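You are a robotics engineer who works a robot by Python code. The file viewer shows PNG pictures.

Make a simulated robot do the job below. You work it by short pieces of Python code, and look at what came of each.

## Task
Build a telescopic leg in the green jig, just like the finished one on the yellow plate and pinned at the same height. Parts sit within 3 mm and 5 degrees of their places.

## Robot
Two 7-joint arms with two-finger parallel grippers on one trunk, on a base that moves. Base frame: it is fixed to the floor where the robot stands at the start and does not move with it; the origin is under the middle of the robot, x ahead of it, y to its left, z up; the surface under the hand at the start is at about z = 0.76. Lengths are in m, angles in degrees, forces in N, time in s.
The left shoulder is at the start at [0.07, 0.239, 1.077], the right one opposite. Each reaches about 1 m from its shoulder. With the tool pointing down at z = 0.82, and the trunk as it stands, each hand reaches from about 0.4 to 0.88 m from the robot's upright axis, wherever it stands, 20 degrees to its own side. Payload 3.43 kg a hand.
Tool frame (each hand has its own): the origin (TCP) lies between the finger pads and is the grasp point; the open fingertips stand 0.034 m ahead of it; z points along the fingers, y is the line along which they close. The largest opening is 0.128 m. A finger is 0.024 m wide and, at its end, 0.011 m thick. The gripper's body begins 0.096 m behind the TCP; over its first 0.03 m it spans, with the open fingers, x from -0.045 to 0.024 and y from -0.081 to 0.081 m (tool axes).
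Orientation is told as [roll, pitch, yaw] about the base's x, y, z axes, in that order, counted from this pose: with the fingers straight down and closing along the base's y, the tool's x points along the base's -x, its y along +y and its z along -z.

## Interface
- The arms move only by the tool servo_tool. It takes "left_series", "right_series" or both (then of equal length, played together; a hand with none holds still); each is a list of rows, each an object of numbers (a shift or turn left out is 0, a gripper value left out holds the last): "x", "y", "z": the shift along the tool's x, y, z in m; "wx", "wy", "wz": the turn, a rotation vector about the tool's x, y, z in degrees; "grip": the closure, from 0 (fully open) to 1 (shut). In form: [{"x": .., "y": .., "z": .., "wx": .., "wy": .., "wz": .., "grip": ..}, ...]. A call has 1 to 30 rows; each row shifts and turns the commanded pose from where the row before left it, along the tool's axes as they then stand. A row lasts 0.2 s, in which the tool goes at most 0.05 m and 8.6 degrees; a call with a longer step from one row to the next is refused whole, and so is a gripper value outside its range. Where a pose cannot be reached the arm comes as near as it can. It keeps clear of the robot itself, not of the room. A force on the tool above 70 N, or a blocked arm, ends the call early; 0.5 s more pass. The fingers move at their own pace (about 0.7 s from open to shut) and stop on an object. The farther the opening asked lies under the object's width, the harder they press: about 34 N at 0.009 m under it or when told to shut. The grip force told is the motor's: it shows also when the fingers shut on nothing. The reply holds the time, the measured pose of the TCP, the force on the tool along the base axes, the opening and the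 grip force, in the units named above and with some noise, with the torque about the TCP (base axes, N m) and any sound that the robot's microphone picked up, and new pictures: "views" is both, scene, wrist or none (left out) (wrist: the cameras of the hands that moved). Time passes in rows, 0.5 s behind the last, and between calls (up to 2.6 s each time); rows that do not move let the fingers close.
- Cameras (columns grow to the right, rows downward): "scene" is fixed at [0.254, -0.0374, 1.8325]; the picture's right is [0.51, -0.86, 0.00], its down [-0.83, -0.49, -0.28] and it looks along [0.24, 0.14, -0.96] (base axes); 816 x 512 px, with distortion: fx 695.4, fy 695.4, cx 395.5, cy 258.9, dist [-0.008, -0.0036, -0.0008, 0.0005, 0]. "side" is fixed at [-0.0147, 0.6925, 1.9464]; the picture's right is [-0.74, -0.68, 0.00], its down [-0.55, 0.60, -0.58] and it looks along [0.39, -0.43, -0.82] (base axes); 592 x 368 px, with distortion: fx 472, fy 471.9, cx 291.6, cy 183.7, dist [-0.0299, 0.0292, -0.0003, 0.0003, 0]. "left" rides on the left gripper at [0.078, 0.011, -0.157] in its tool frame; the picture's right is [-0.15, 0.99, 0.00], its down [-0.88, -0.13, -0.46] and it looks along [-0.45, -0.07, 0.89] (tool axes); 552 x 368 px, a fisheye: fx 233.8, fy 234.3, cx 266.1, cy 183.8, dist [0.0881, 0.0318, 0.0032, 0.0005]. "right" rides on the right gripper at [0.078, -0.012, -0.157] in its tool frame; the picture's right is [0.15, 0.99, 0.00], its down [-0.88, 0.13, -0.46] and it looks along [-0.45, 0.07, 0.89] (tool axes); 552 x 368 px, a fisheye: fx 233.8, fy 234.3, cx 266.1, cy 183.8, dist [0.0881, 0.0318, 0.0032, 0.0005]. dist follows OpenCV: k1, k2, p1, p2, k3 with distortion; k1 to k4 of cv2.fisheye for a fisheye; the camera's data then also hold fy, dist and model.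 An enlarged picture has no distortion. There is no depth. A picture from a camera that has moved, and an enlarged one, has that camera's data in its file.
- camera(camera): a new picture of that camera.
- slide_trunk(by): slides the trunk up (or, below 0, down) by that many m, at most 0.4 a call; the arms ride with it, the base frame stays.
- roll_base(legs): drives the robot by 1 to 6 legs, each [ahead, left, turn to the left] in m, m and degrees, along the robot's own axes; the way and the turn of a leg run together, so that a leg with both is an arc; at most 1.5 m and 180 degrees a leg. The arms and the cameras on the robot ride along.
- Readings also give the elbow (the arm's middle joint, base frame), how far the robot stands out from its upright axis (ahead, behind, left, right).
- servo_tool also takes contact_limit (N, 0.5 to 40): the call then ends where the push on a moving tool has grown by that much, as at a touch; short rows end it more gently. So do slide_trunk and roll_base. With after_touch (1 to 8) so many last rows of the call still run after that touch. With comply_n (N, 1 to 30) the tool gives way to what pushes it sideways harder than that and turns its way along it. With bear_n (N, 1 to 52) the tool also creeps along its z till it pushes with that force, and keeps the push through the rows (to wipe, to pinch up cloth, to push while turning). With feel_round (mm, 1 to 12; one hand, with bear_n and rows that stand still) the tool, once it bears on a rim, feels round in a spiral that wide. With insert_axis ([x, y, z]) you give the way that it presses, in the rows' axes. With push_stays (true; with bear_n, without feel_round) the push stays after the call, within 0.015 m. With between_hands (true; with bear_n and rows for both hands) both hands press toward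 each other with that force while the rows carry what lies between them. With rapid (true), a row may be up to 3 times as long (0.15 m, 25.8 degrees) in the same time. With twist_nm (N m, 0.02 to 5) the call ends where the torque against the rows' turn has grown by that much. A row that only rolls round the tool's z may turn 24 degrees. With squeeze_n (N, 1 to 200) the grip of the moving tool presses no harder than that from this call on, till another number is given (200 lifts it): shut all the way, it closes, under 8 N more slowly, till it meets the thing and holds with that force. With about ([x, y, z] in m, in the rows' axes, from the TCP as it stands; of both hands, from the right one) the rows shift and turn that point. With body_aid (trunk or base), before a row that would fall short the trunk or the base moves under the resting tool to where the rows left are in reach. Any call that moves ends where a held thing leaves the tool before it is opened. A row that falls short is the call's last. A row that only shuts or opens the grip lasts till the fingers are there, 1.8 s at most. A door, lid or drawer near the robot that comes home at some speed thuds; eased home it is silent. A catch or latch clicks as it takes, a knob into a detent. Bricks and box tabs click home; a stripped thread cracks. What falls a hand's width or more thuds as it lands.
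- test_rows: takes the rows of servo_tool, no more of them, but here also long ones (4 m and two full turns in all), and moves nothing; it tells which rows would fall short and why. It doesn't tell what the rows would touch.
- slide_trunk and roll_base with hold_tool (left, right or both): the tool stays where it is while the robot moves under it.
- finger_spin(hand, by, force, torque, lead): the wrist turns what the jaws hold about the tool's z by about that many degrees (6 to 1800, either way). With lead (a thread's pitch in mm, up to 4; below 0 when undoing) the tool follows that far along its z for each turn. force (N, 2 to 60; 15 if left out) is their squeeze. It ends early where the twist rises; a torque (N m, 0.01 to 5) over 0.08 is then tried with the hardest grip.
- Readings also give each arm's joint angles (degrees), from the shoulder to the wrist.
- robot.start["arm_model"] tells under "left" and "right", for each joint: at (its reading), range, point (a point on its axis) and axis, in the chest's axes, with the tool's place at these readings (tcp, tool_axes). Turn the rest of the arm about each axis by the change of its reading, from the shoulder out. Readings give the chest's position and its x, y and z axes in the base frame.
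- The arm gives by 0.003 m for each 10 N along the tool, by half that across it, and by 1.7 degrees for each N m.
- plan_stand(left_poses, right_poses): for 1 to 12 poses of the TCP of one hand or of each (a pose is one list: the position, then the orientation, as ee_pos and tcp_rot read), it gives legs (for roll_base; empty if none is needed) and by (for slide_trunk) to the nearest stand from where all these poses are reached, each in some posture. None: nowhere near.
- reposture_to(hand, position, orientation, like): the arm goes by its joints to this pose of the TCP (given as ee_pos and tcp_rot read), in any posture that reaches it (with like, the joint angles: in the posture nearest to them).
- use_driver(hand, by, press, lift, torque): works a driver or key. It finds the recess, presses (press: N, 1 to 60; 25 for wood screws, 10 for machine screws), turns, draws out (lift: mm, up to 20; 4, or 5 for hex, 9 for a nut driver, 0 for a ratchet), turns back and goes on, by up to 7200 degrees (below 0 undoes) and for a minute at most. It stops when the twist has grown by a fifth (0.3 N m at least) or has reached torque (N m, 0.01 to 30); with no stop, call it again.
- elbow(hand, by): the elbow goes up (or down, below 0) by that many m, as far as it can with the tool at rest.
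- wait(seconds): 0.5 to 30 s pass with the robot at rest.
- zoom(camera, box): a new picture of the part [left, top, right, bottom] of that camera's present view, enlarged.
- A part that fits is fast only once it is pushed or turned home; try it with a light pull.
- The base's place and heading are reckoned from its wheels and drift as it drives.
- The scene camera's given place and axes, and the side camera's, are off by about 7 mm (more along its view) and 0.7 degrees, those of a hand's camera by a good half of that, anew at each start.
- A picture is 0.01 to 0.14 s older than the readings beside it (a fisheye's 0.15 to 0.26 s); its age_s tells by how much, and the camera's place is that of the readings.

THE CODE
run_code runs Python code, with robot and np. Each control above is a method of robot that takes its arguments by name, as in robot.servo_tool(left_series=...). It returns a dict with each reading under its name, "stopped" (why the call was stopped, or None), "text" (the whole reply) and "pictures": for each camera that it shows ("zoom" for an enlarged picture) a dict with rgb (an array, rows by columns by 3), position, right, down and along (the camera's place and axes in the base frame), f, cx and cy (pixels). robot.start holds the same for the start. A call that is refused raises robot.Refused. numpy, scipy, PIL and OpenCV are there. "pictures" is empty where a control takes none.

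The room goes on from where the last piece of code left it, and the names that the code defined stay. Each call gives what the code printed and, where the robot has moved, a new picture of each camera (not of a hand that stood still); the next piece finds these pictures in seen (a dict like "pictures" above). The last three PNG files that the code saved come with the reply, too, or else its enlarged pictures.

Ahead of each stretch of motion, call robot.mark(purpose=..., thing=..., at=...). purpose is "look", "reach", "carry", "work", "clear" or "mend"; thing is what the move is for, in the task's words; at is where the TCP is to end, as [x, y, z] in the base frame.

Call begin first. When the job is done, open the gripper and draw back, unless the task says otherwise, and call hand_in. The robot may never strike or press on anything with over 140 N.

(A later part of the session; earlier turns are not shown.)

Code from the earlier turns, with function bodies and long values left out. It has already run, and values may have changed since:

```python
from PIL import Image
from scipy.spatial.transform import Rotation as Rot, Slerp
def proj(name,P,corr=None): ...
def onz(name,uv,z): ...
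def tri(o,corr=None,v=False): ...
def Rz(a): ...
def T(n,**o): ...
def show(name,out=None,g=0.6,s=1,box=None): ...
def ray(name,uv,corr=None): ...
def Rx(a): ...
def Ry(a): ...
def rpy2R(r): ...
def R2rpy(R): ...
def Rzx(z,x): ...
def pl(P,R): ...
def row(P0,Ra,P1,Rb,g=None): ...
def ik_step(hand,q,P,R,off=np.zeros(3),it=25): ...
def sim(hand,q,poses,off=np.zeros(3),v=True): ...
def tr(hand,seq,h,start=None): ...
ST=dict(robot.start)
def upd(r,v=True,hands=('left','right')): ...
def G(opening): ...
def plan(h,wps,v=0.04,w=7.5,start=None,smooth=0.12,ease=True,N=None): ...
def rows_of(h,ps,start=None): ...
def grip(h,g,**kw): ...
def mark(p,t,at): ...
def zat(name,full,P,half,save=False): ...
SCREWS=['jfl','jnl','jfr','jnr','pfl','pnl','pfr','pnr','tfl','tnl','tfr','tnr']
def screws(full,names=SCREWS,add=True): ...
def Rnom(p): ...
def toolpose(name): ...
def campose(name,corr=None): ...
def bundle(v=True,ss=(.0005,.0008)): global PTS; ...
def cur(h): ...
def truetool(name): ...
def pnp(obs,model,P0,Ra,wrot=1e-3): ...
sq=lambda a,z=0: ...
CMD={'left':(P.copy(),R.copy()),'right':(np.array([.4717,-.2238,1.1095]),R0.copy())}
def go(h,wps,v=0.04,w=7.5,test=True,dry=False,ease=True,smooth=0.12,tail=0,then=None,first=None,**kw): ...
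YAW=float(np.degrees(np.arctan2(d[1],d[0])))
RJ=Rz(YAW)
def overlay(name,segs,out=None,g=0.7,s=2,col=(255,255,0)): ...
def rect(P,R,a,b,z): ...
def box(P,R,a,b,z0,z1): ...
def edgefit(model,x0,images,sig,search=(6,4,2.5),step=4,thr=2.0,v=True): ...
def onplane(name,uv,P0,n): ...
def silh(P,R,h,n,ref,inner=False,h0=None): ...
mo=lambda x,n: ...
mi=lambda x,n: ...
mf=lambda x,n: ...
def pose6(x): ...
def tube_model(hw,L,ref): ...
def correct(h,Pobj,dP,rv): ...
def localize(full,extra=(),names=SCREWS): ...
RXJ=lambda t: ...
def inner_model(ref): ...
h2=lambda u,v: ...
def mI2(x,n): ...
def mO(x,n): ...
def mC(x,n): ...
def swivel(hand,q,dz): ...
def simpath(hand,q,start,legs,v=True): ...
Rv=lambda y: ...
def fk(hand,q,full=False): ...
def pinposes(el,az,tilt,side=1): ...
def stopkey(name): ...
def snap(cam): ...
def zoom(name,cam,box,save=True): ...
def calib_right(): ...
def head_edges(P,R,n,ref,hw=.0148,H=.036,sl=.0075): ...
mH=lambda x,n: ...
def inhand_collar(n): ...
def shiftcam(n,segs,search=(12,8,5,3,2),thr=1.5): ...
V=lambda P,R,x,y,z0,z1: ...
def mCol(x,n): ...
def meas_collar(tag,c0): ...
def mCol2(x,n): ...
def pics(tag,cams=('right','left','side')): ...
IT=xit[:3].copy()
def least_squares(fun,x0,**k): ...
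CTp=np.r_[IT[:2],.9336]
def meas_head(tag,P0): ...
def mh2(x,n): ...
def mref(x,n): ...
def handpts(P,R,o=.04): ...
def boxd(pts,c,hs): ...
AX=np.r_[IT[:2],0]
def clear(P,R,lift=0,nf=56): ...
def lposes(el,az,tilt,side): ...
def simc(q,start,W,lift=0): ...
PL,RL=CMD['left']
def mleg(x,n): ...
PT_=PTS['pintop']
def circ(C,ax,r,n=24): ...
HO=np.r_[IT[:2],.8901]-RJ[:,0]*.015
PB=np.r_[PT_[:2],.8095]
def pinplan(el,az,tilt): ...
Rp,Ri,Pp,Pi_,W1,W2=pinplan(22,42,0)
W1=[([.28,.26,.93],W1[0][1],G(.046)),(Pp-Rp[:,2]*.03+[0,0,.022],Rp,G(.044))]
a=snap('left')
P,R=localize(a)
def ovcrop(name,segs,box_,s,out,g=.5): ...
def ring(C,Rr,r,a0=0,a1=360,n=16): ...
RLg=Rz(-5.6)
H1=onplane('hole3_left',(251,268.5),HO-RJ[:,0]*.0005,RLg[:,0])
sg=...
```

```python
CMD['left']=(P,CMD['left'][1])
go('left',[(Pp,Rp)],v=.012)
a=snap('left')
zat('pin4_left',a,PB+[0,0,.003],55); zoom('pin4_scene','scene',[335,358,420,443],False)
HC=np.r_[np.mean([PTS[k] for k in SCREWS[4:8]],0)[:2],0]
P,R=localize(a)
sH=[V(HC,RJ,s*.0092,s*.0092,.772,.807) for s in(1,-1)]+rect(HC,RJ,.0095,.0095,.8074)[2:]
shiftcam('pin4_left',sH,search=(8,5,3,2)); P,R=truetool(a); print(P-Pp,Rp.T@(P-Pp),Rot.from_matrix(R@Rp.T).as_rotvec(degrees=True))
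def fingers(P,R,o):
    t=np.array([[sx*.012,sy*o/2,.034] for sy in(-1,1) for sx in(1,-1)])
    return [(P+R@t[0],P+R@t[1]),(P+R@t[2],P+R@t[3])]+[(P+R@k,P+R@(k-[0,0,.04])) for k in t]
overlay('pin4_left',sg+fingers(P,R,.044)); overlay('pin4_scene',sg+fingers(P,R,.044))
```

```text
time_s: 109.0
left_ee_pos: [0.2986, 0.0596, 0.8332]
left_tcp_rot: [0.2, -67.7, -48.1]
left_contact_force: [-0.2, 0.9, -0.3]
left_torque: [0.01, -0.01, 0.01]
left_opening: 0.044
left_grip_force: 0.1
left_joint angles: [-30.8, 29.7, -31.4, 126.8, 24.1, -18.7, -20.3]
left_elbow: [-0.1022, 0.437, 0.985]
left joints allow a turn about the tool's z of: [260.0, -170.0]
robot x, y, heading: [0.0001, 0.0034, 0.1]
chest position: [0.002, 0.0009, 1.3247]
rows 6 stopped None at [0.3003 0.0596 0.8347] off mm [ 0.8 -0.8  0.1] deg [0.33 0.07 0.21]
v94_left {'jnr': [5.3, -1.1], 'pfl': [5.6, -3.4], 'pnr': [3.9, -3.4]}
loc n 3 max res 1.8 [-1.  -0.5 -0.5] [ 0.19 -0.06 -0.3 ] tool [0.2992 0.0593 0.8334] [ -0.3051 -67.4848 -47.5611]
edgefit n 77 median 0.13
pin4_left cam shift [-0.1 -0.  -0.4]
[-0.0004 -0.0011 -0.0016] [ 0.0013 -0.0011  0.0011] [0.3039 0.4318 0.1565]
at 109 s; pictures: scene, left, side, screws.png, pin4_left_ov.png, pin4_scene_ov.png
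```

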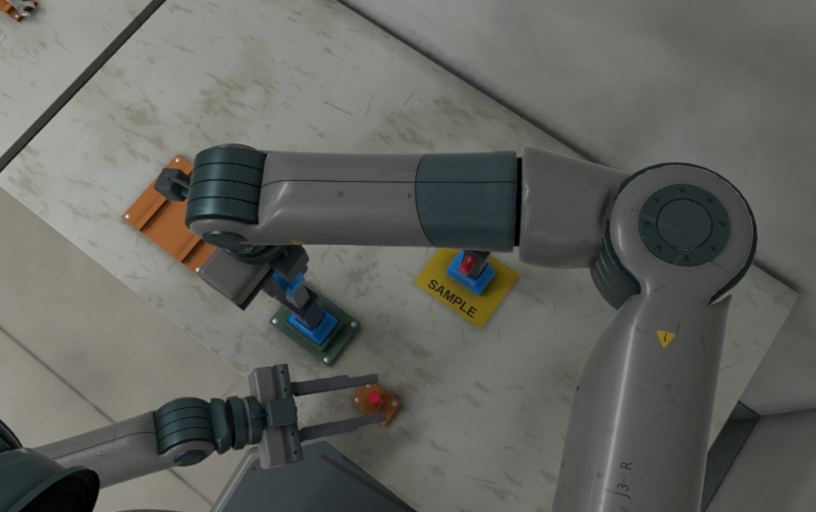

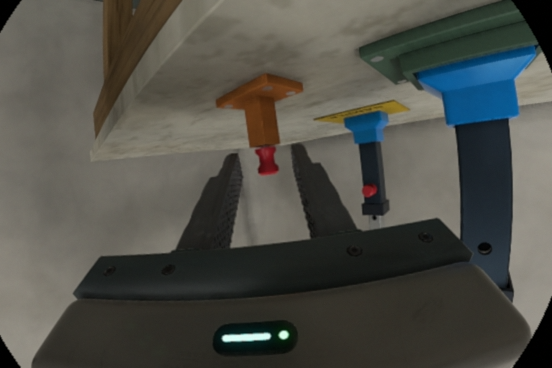

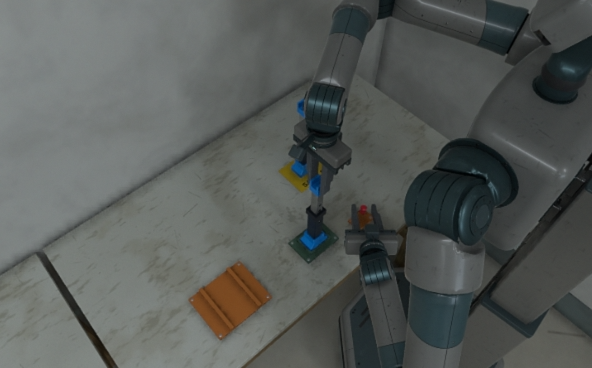

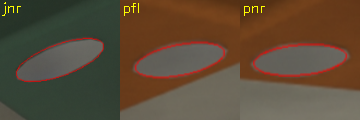

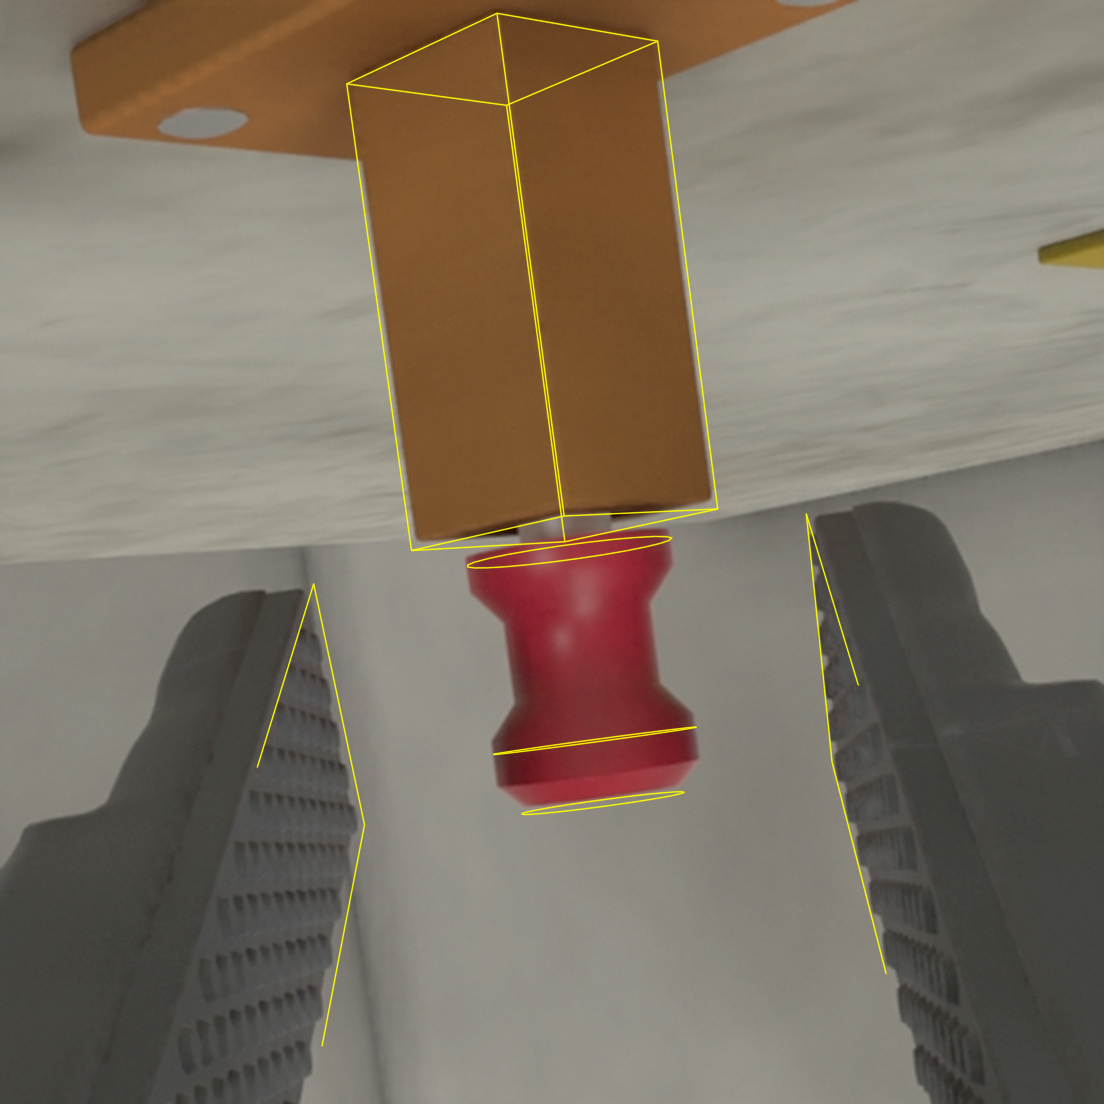

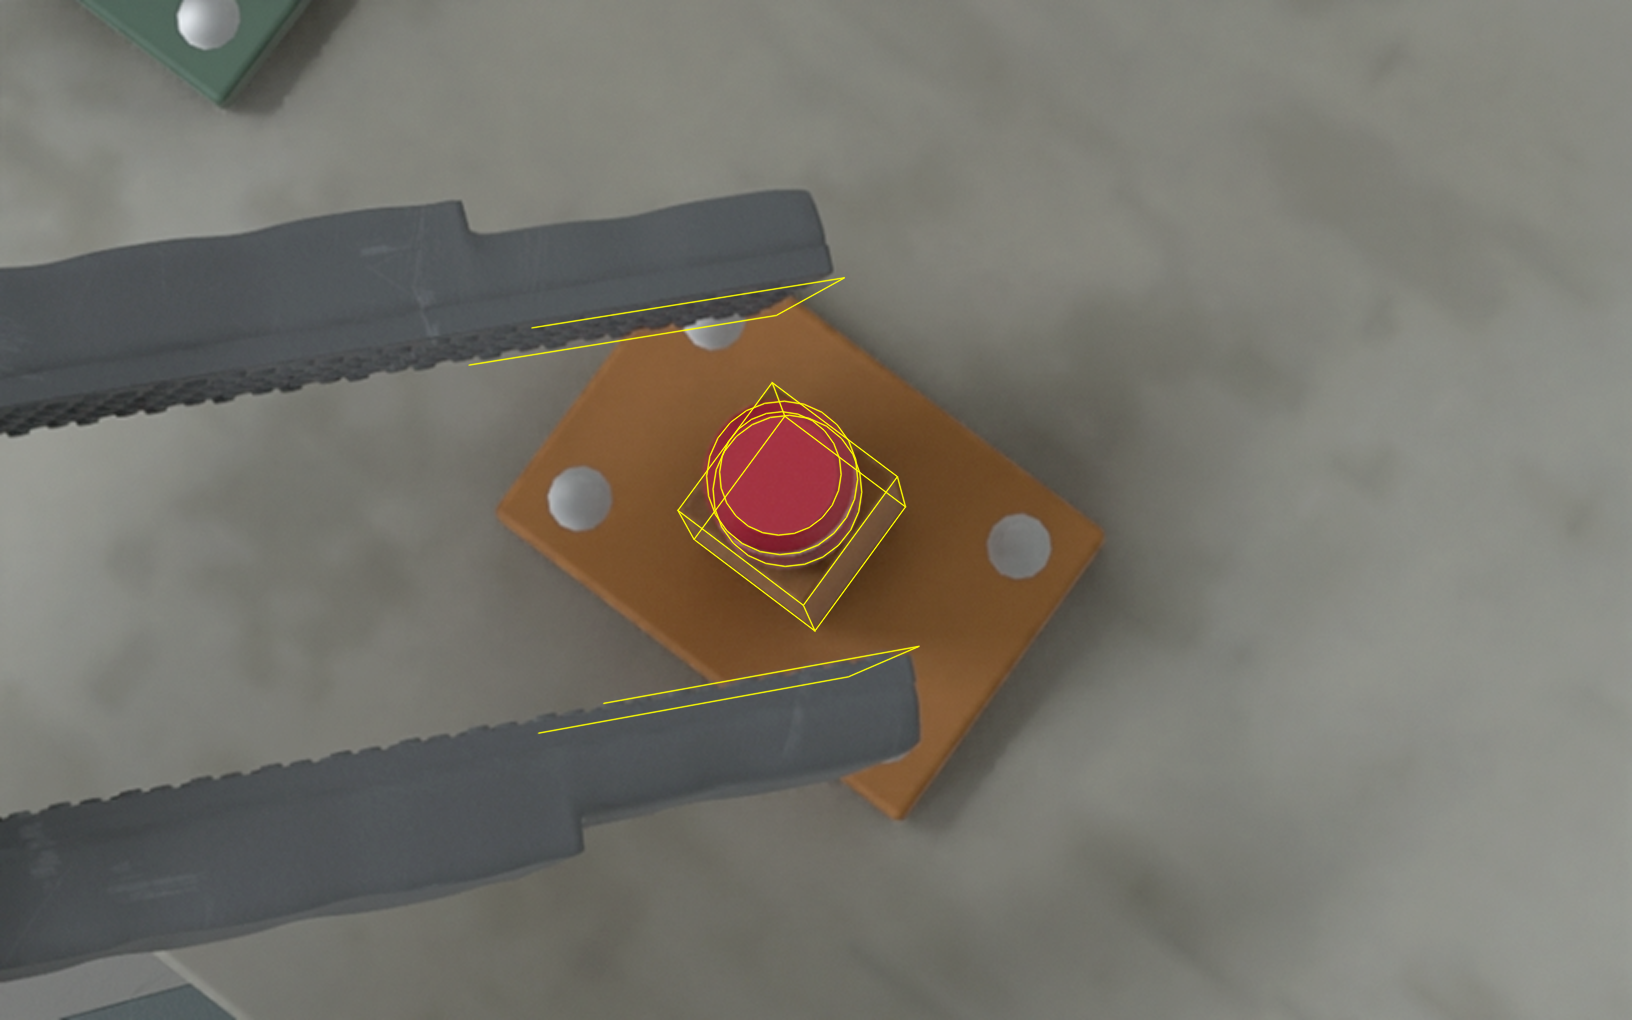

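```python
P=P+[0,0,.0006]; R=CMD['left'][1]; CMD['left']=(P,R); P1=P+R[:,1]*.0008+[0,0,.0007]
go('left',[(P1,R,G(.026))],v=.003,ease=False,then=1)
a=snap('left'); zat('pin5_left',a,PB+[0,0,.003],55); show('pin5_left',s=1.5)
```

```text
time_s: 109.7
left_ee_pos: [0.2989, 0.0594, 0.8337]
left_tcp_rot: [0.0, -67.7, -47.8]
left_contact_force: [-0.1, -0.3, 0.2]
left_torque: [0.03, 0.01, -0.04]
left_opening: 0.0169
left_grip_force: 34.1
left_joint angles: [-30.8, 29.8, -31.4, 126.9, 24.2, -18.8, -20.2]
left_elbow: [-0.1022, 0.437, 0.985]
left joints allow a turn about the tool's z of: [260.0, -170.0]
robot x, y, heading: [0.0001, 0.0034, 0.1]
chest position: [0.002, 0.0009, 1.3247]
rows 2 stopped None at [0.3006 0.0606 0.8354] off mm [0.9 0.8 1.1] deg [0.3  0.11 0.23]
at 110 s; pictures: scene, left, side, pin5_left.png
```

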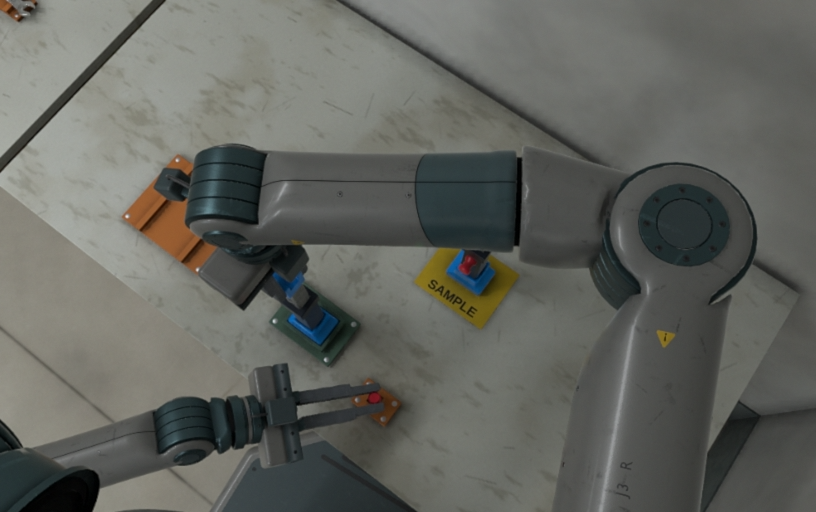

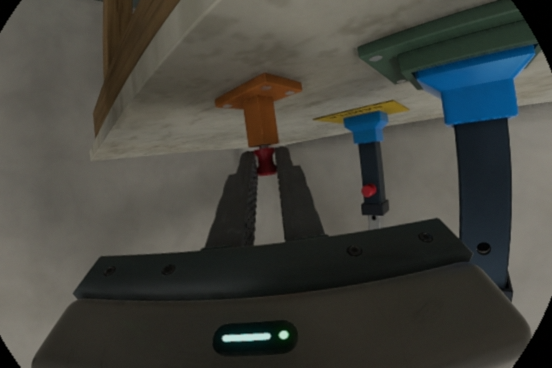

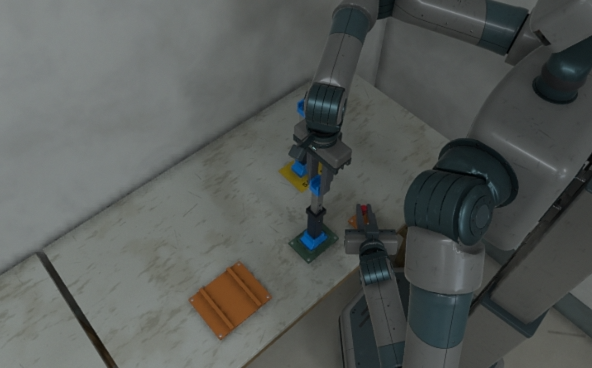

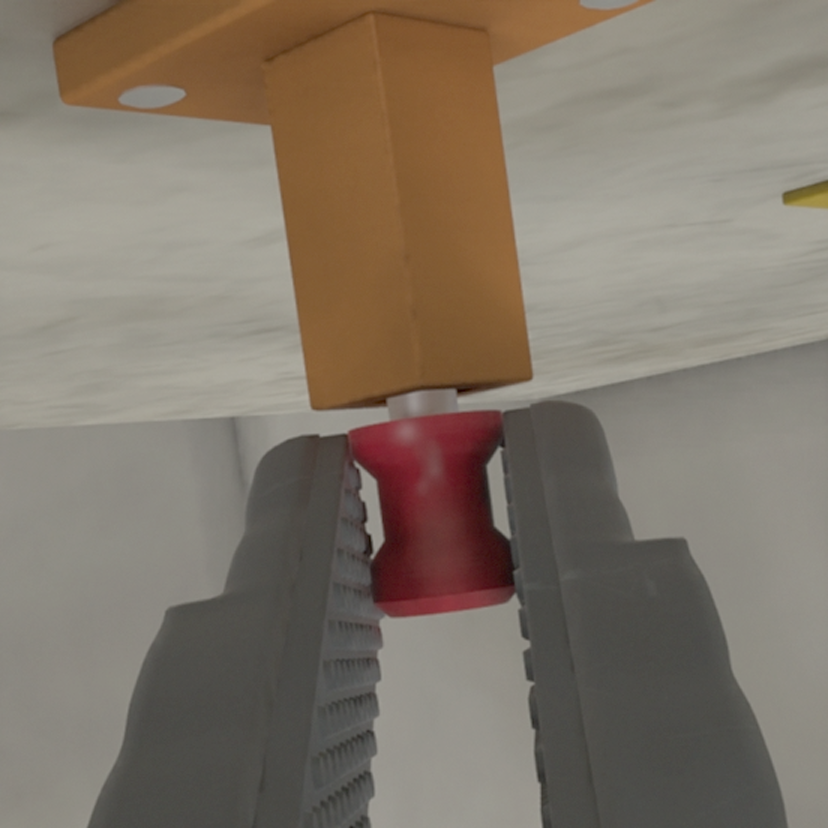

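```python
P,R=CMD['left']
mark('carry','red pin',Pi_)
go('left',[(P+[0,0,.05],R)],v=.006,contact_limit=8)
a=snap('left'); P,R=localize(a)
zat('pin6_left',a,PB+[0,0,.04],55); show('pin6_left',s=2); zoom('pin6_scene','scene',[335,358,420,443]); zat('hole6_left',a,HO,30,True)
b=snap('right'); zoom('pin6_side','side',[335,180,395,245],False)
```

```text
time_s: 112.4
left_ee_pos: [0.3004, 0.0604, 0.8838]
left_tcp_rot: [0.0, -67.6, -47.8]
left_contact_force: [0.2, -0.2, -0.8]
left_torque: [0.0, 0.0, -0.02]
left_opening: 0.0169
left_grip_force: 34.3
left_joint angles: [-32.6, 28.7, -28.0, 135.4, 23.7, -27.1, -19.3]
left_elbow: [-0.1105, 0.43, 0.9859]
left joints allow a turn about the tool's z of: [270.0, -150.0]
robot x, y, heading: [0.0001, 0.0034, 0.1]
chest position: [0.0019, 0.0009, 1.3251]
rows 11 stopped None at [0.3012 0.0614 0.8833] off mm [ 1.5  1.6 -1. ] deg [0.31 0.19 0.33]
v100_left {'jfr': [5.1, -1.4], 'pfl': [3.6, -2.0], 'pnr': [2.8, -2.0]}
loc n 3 max res 1.3 [-1.  -0.7 -1.4] [ 0.05  0.04 -0.23] tool [0.2998 0.062  0.8822] [ -0.4253 -67.5878 -47.2507]
at 112 s; pictures: scene, left, side, pin6_left.png, pin6_scene.png, hole6_left.png
```

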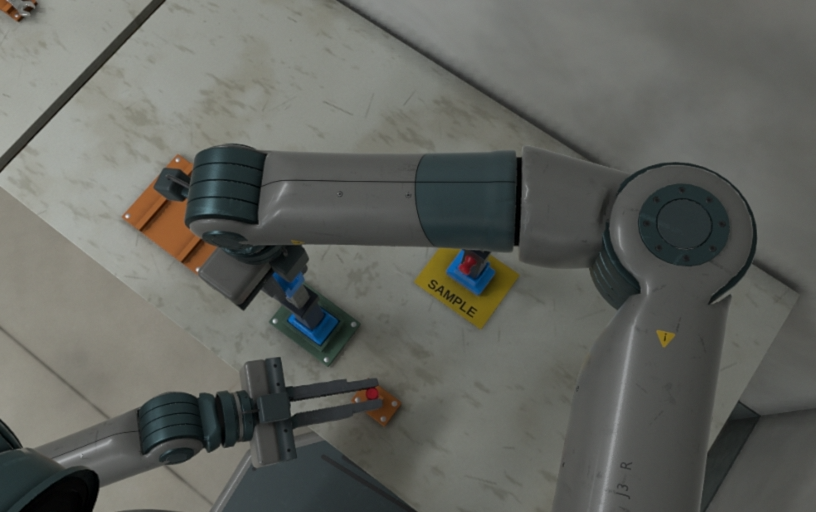

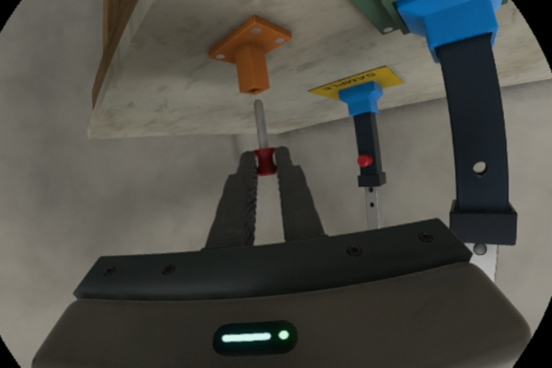

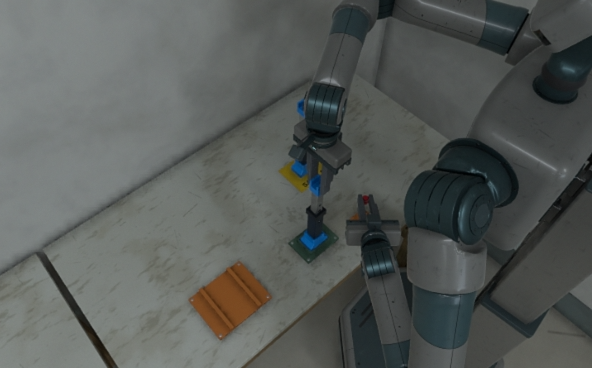

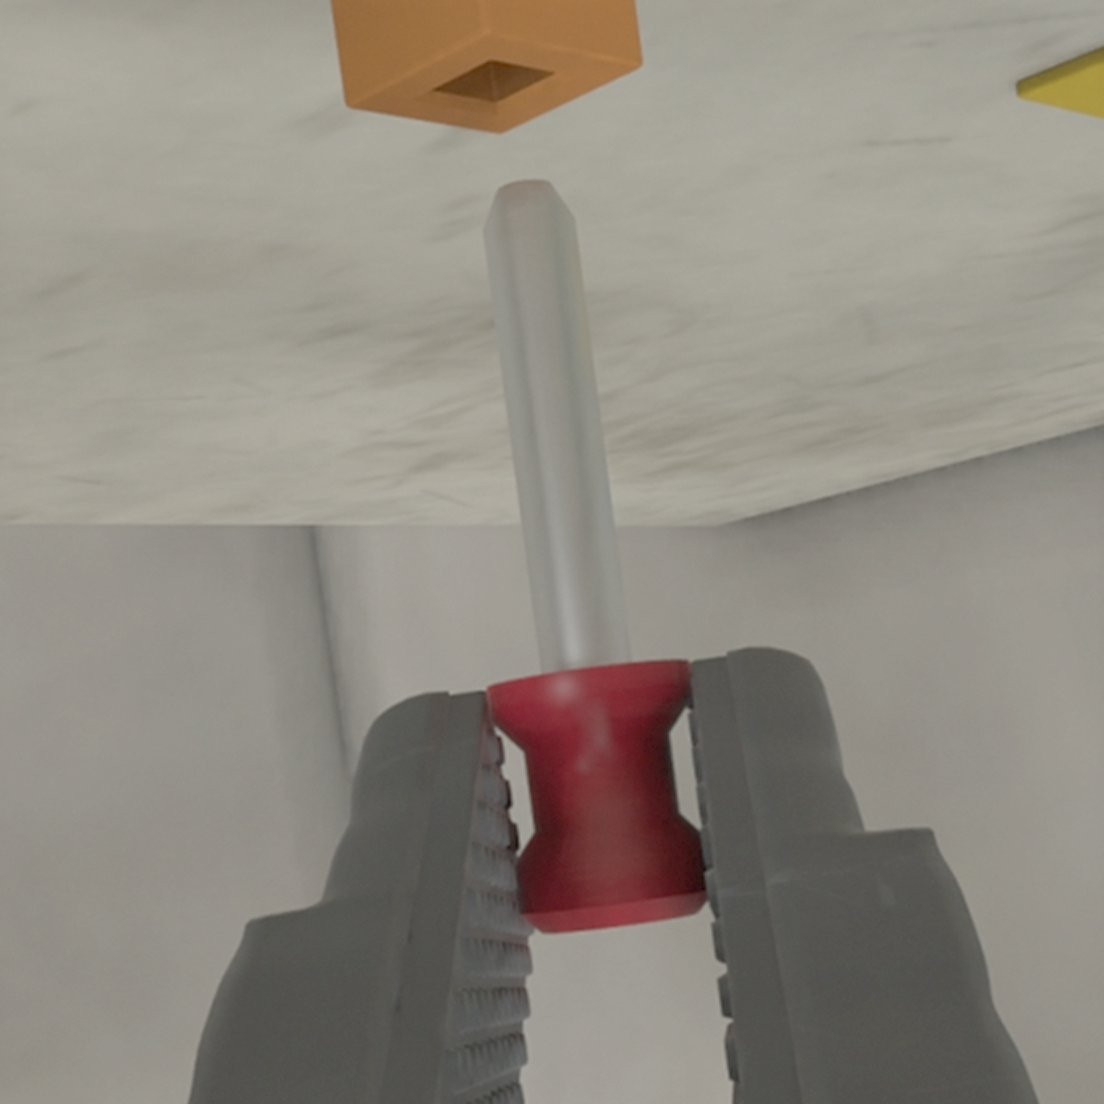

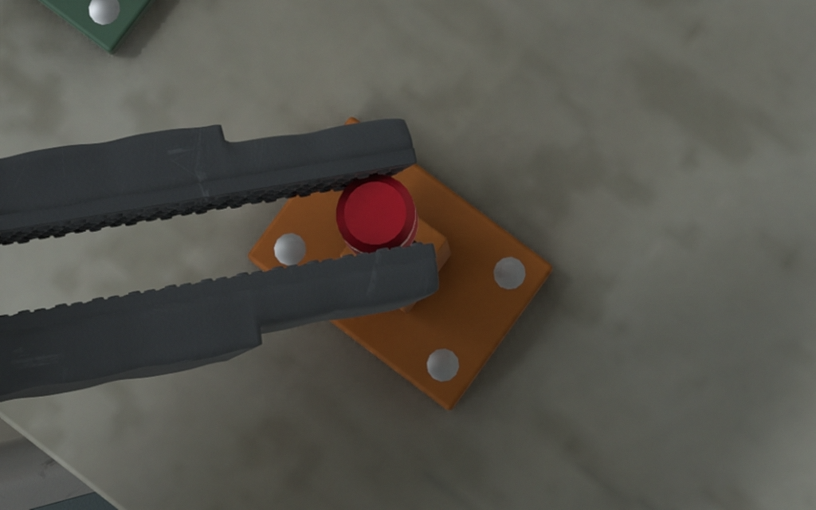

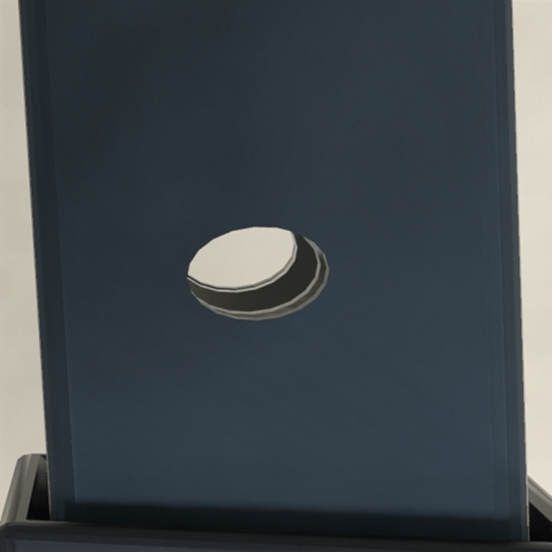

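```python
kt,e=tri(dict(pin6_left=h2(613,925),pin6_scene=(375.5,213)),v=True); print(kt,e)
hz=Rp[:,2]*[1,1,0]; hz/=np.linalg.norm(hz)
kb=onplane('pin6_left',h2(588,673),kt,hz); tp=onplane('pin6_left',h2(524,184),kt,hz); print(kb-kt,tp-kb)
Rc_=CMD['left'][1]; CMD['left']=(P,Rc_); tb=Rc_.T@(kb-P); LP_=np.linalg.norm(tp-kb)
H1=onplane('hole6_left',(258,273),HO-RJ[:,0]*.0005,RLg[:,0]); print(H1,tb,LP_)
HO=np.array([.3563,.1884,.8898]); Ri=Rz(-5.6-YAW)@lposes(22,42,0,-1)[1]; Pi_=HO-Ri@tb
Rm2=Rp@Rot.from_rotvec(Rot.from_matrix(Rp.T@Ri).as_rotvec()*.8).as_matrix()
W2=[(Pi_-RJ[:,0]*.072-RJ[:,1]*.02+[0,0,.004],Rm2),(Pi_-RLg[:,0]*(LP_+.006),Ri)]
print(simc(np.array(ST['left_joint angles']),CMD['left'],W2,.075)[1])
ps=go('left',W2,v=.025,w=6,dry=True); tt=Rc_.T@(tp-P)
tips_=np.array([p_+R_@tt for p_,R_,_ in ps]); print(np.round([boxd(t[None],AX+[0,0,.87],[.015,.015,.11]) for t in tips_],3),np.round([boxd(t[None],HC+[0,0,.785],[.01,.01,.0225]) for t in tips_],3))
go('left',W2,v=.025,w=6)
a=snap('left'); P,R=localize(a)
zat('pin7_left',a,HO-RLg[:,0]*.025,60); show('pin7_left',s=2); zoom('pin7_scene','scene',[250,270,335,355],False); show('pin7_scene',s=2); zoom('pin7_side','side',[295,190,357,252],False); show('pin7_side',s=2)
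```

```text
[0.3157 0.0435 0.8808] {'pin6_left': [0.4, -0.0], 'pin6_scene': [0.0, 0.3]}
[ 0.0005  0.0005 -0.0223] [ 0.0001  0.0001 -0.0424]
[0.3564 0.1891 0.8892] [0.0129 0.0001 0.0315] 0.042365520961677894
[-20.  62. -37. 109. -11.  45. -55.] err 0.000 j6min 1 dq 7 mg 10 elb [0.02 0.61 1.11] {'leg': 0.039, 'legf': 0.046, 'rh': 0.072, 'table': 0.044, 'holder': 0.142}
19 every row is in reach
[0.131 0.124 0.112 0.101 0.09  0.08  0.069 0.06  0.051 0.043 0.036 0.03  0.028 0.028 0.026 0.02  0.013 0.009 0.007] [0.009 0.011 0.02  0.031 0.042 0.054 0.065 0.076 0.087 0.098 0.108 0.119 0.129 0.139 0.147 0.153 0.158 0.161 0.162]
time_s: 116.6
left_ee_pos: [0.2866, 0.2174, 0.8906]
left_tcp_rot: [89.6, -0.2, -163.5]
left_contact_force: [-0.4, 0.3, 0.3]
left_torque: [0.01, 0.02, -0.01]
left_opening: 0.0169
left_grip_force: 33.6
left_joint angles: [-20.9, 61.9, -36.3, 110.2, -11.4, 44.4, -54.6]
left_elbow: [0.0169, 0.6073, 1.111]
left joints allow a turn about the tool's z of: [170.0, -280.0]
robot x, y, heading: [0.0001, 0.0034, 0.1]
chest position: [0.0035, 0.0033, 1.3247]
rows 19 stopped None at [0.2862 0.2174 0.8933] off mm [-0.7 -2.4  3.7] deg [0.1  0.25 0.04]
v104_left {'jfl': [7.4, -5.8], 'jnr': [3.8, -4.2], 'pfl': [3.1, -4.5], 'pnr': [2.5, -1.5]}
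loc n 4 max res 4.4 [-3.3  4.1 -0.3] [ 0.46  0.53 -0.76] tool [0.2839 0.2183 0.8913] [  90.0283   -1.1278 -163.1202]
at 117 s; pictures: scene, left, side, pin7_left.png, pin7_scene.png, pin7_side.png
```

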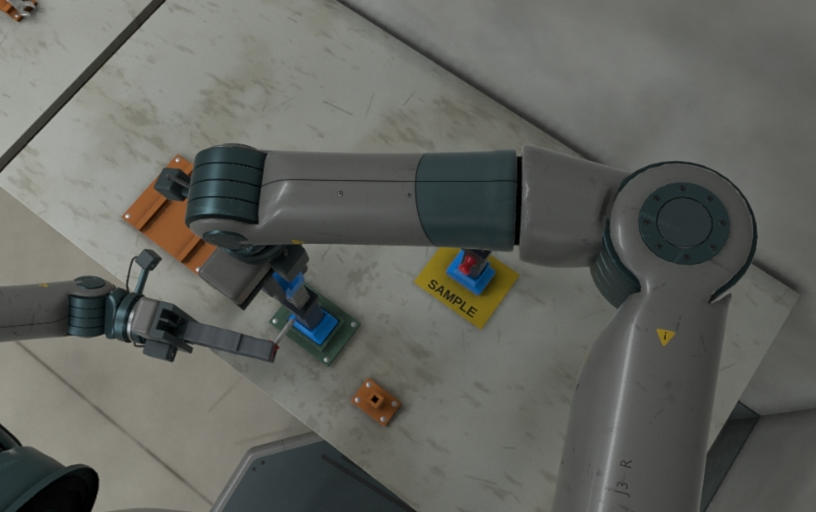

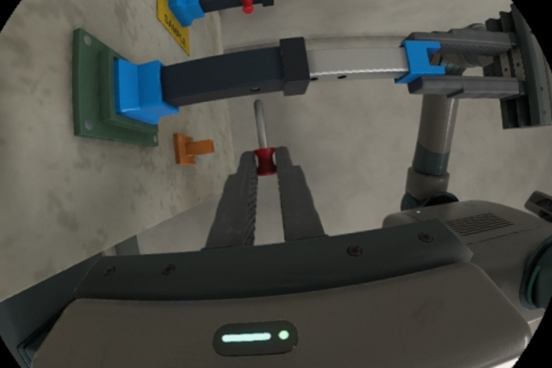

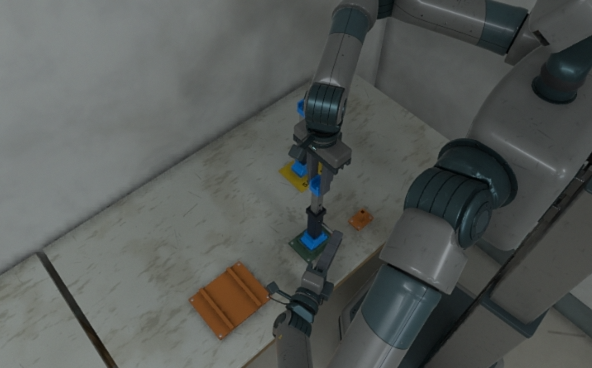

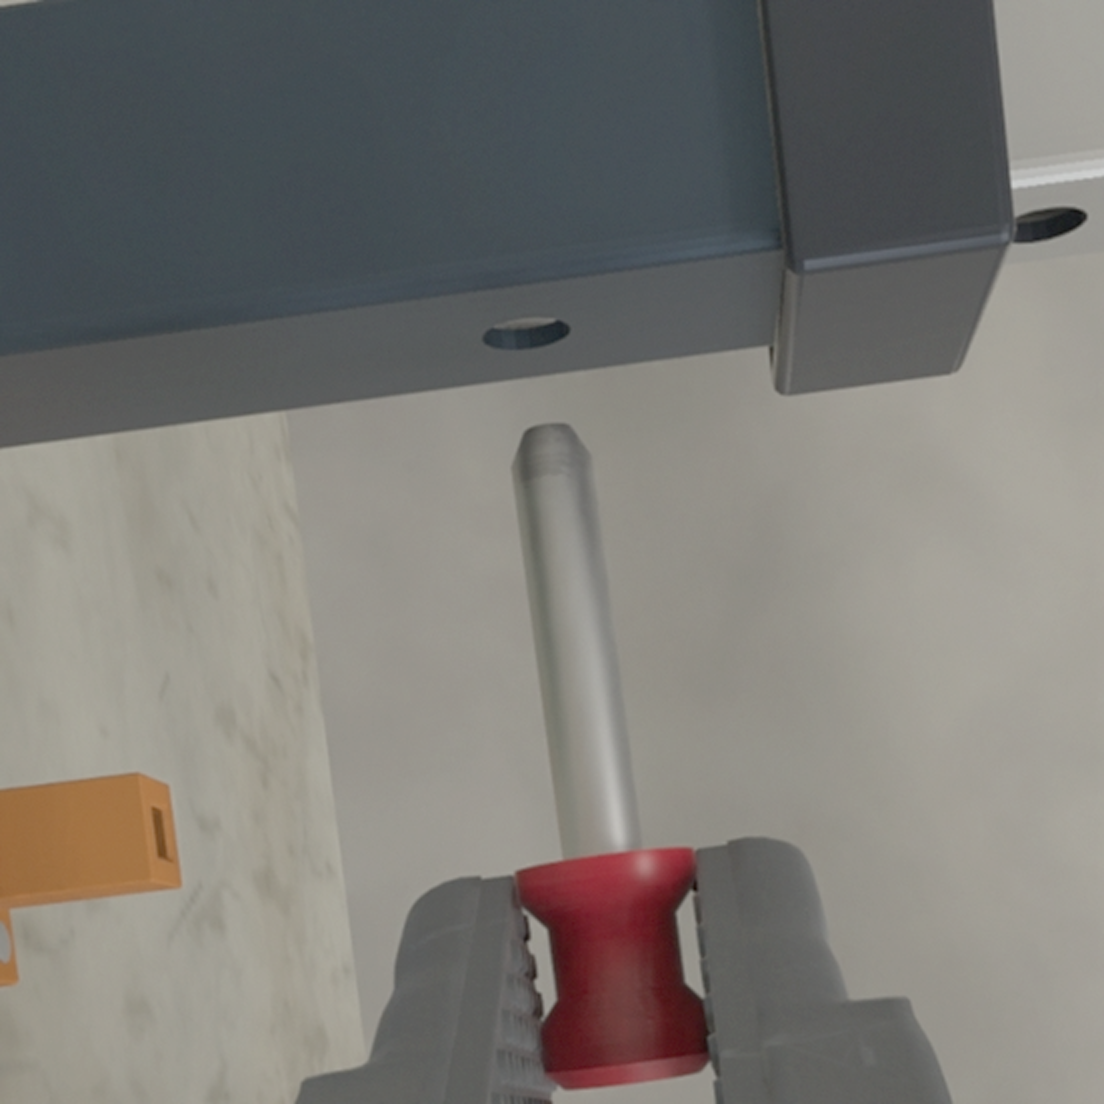

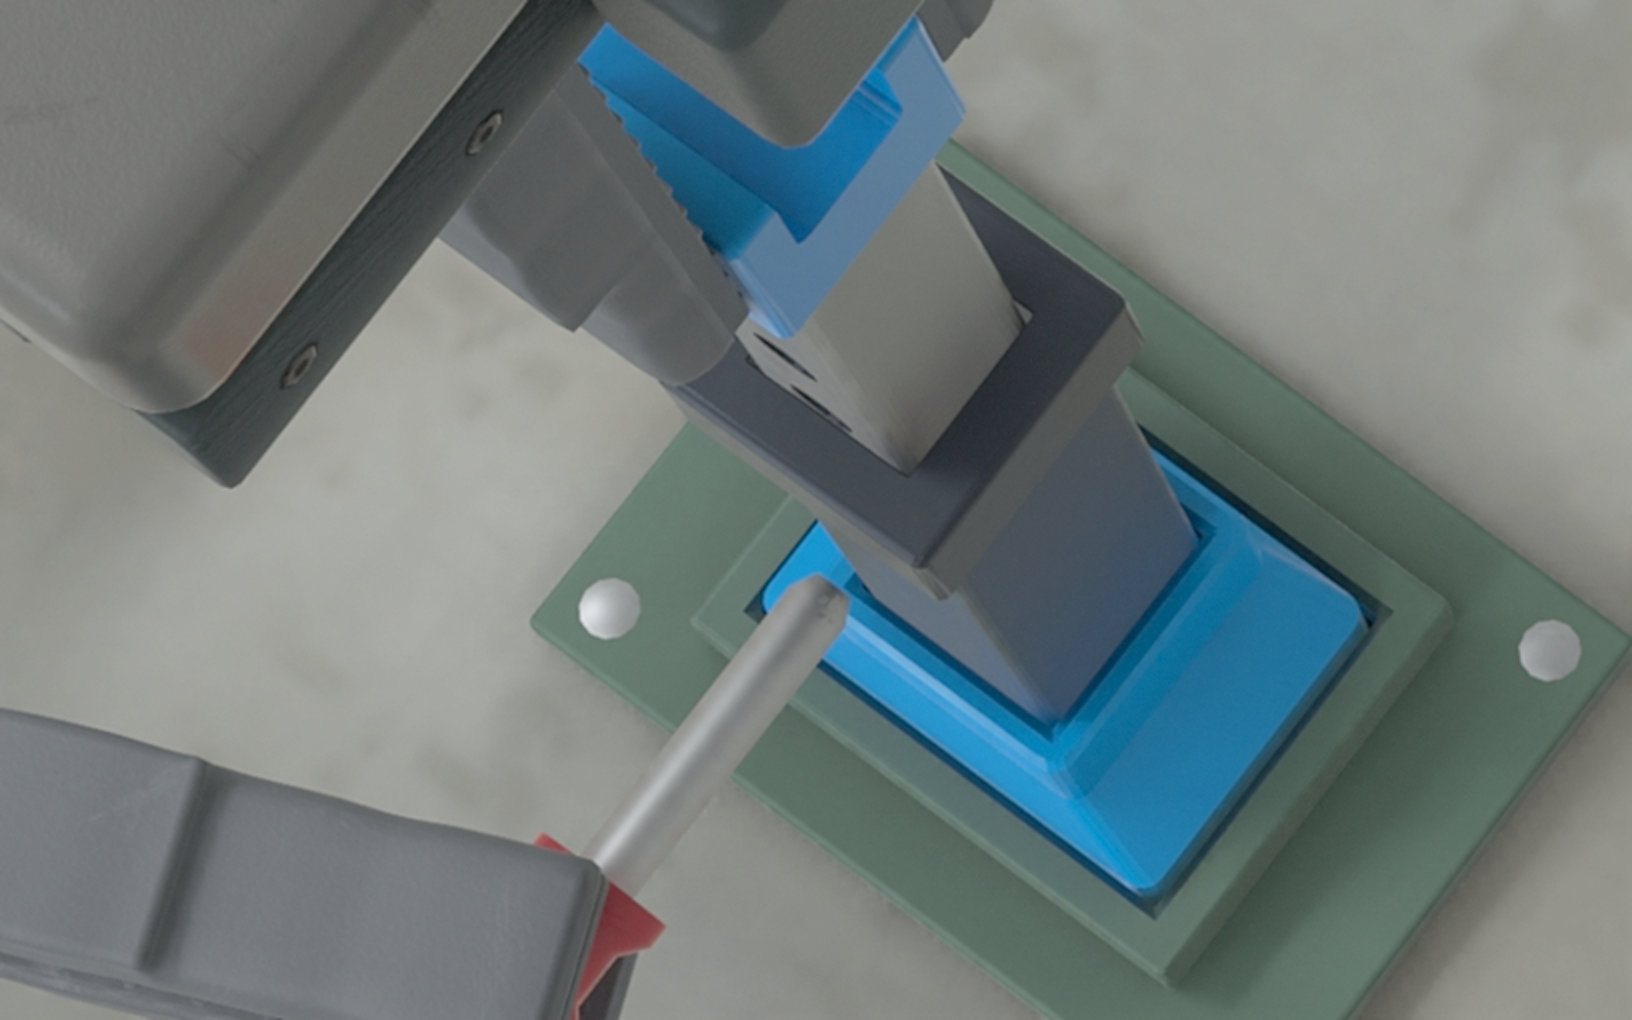

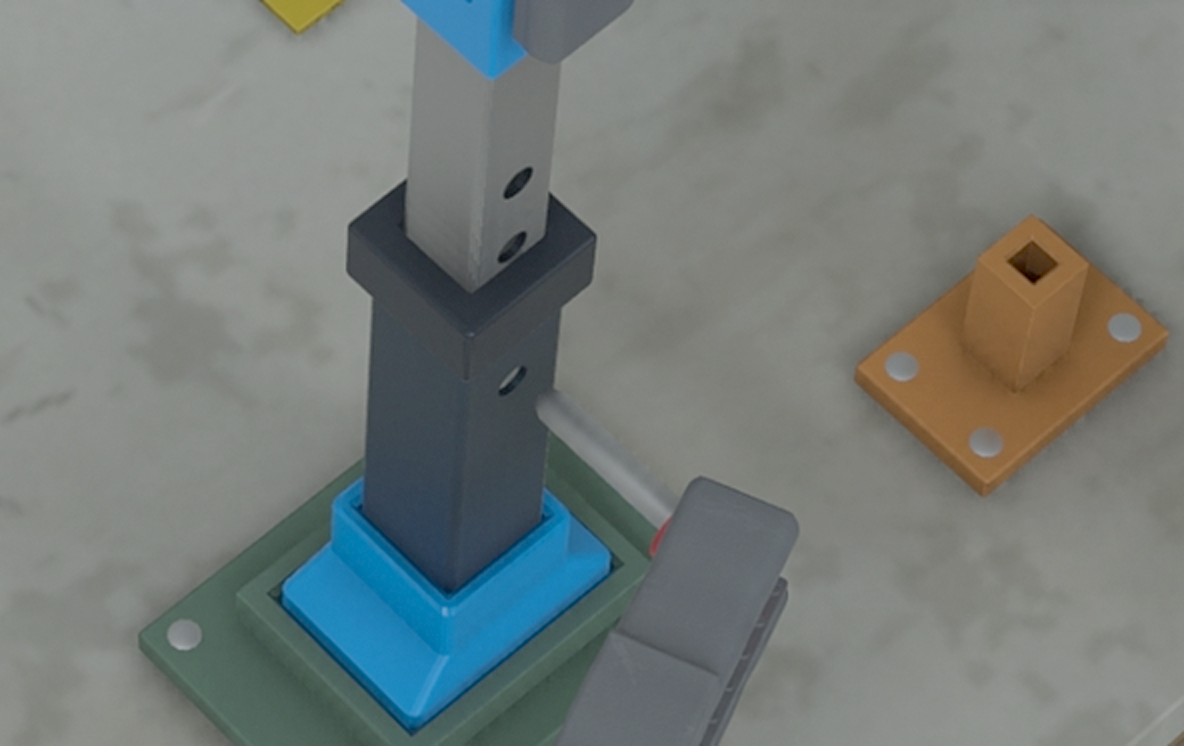

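```python
def mleg2(x,n):
    C=CTp+x[:3]; Rr=Rz(x[3])
    if 'scene' in n: return [rect(C,Rr,.0186,.0186,-.018)[1],V(C,Rr,.0184,-.0184,0,-.018),rect(C,Rr,.0186,.0186,-.018)[2],(C+Rr@[.0186,-.018,0],C+Rr@[.0186,.002,0])]
    return [V(C,Rr,s*.0184,s*.0184,0,-.018) for s in(1,-1)]+[(C+Rr@[.0186,.018,0],C+Rr@[.0186,.004,0]),(C+Rr@[-.018,-.0186,0],C+Rr@[-.006,-.0186,0])]
xl=edgefit(mleg2,np.r_[-.0006,0,0,-5.6],['pin7_side','pin7_scene'],[.002,.002,.0003,1],search=(5,3,2),thr=2); print('collar',RJ.T@xl[:3],xl[3])
RLg=Rz(xl[3]); HO=CTp+xl[:3]*.75-RLg[:,0]*.015; HO[2]=.8899
print('hole',HO,'side',RLg.T@(onplane('pin7_side',h2(512.5,380),HO,RLg[:,0])-HO))
P,R=localize(a,extra=[('pin7_left',HO,h2(526.5,333))]*2,names=['jnl','pfl','pnl','pnr','jfl'])
def cyl(n,A,B,r):
    d=(B-A)/np.linalg.norm(B-A); u=np.cross(d,campose(n)[1]-A); u/=np.linalg.norm(u); return [(A+s*r*u,B+s*r*u) for s in(1,-1)]
def mpin(x,n,far=.040,near=.005):
    tip=HO+RLg@x[:3]; d=RLg@np.array([1,np.radians(x[3]),np.radians(x[4])])
    s=cyl(n,tip-d*near,tip-d*(far if 'side' not in n else far-.004),x[5])
    if 'scene' in n:
        b=tip-d*.0424; s.append((b-RLg[:,1]*.005+[0,0,.006],b-RLg[:,1]*.0088+[0,0,.002]))
    return s
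I3=['pin7_left','pin7_scene','pin7_side']
t0_,e=tri(dict(pin7_left=h2(548,427),pin7_scene=h2(836,585)),v=True); print(RLg.T@(t0_-HO),e)
xp=edgefit(mpin,np.r_[RLg.T@(t0_-HO),0,0,.004],I3,[.0005,.002,.002,2,2,.0002],search=(5,3,2),thr=2); print(xp)
for n in I3: overlay(n,mpin(xp,n)+ring(HO,RLg,.00435)+[(HO,HO-RLg[:,0]*.06)]+([V(HO,RLg,0,-.0135,-.05,.02)] if 'left' in n else []))
```

```text
edgefit n 79 median 0.18
collar [-0.001  -0.0001 -0.0001] -5.855989695719411
hole [0.3561 0.1884 0.8899] side [0.     0.0005 0.0009]
v104_left {'pfl': [0.0, -0.3], 'pnr': [0.0, 0.6], 'jfl': [0.1, -0.1]}
loc n 5 max res 4.7 [-2.9  4.2 -0.4] [ 0.49  0.48 -0.81] tool [0.2838 0.2184 0.8916] [  89.9644   -1.1508 -163.0811]
[-0.0081 -0.0016  0.001 ] {'pin7_left': [0.0, -2.8], 'pin7_scene': [-0.8, 2.1]}
edgefit n 130 median 0.11
[-0.0076 -0.0012  0.0007  0.2193 -0.7962  0.004 ]
at 117 s; pictures: pin7_left_ov.png, pin7_scene_ov.png, pin7_side_ov.png
```

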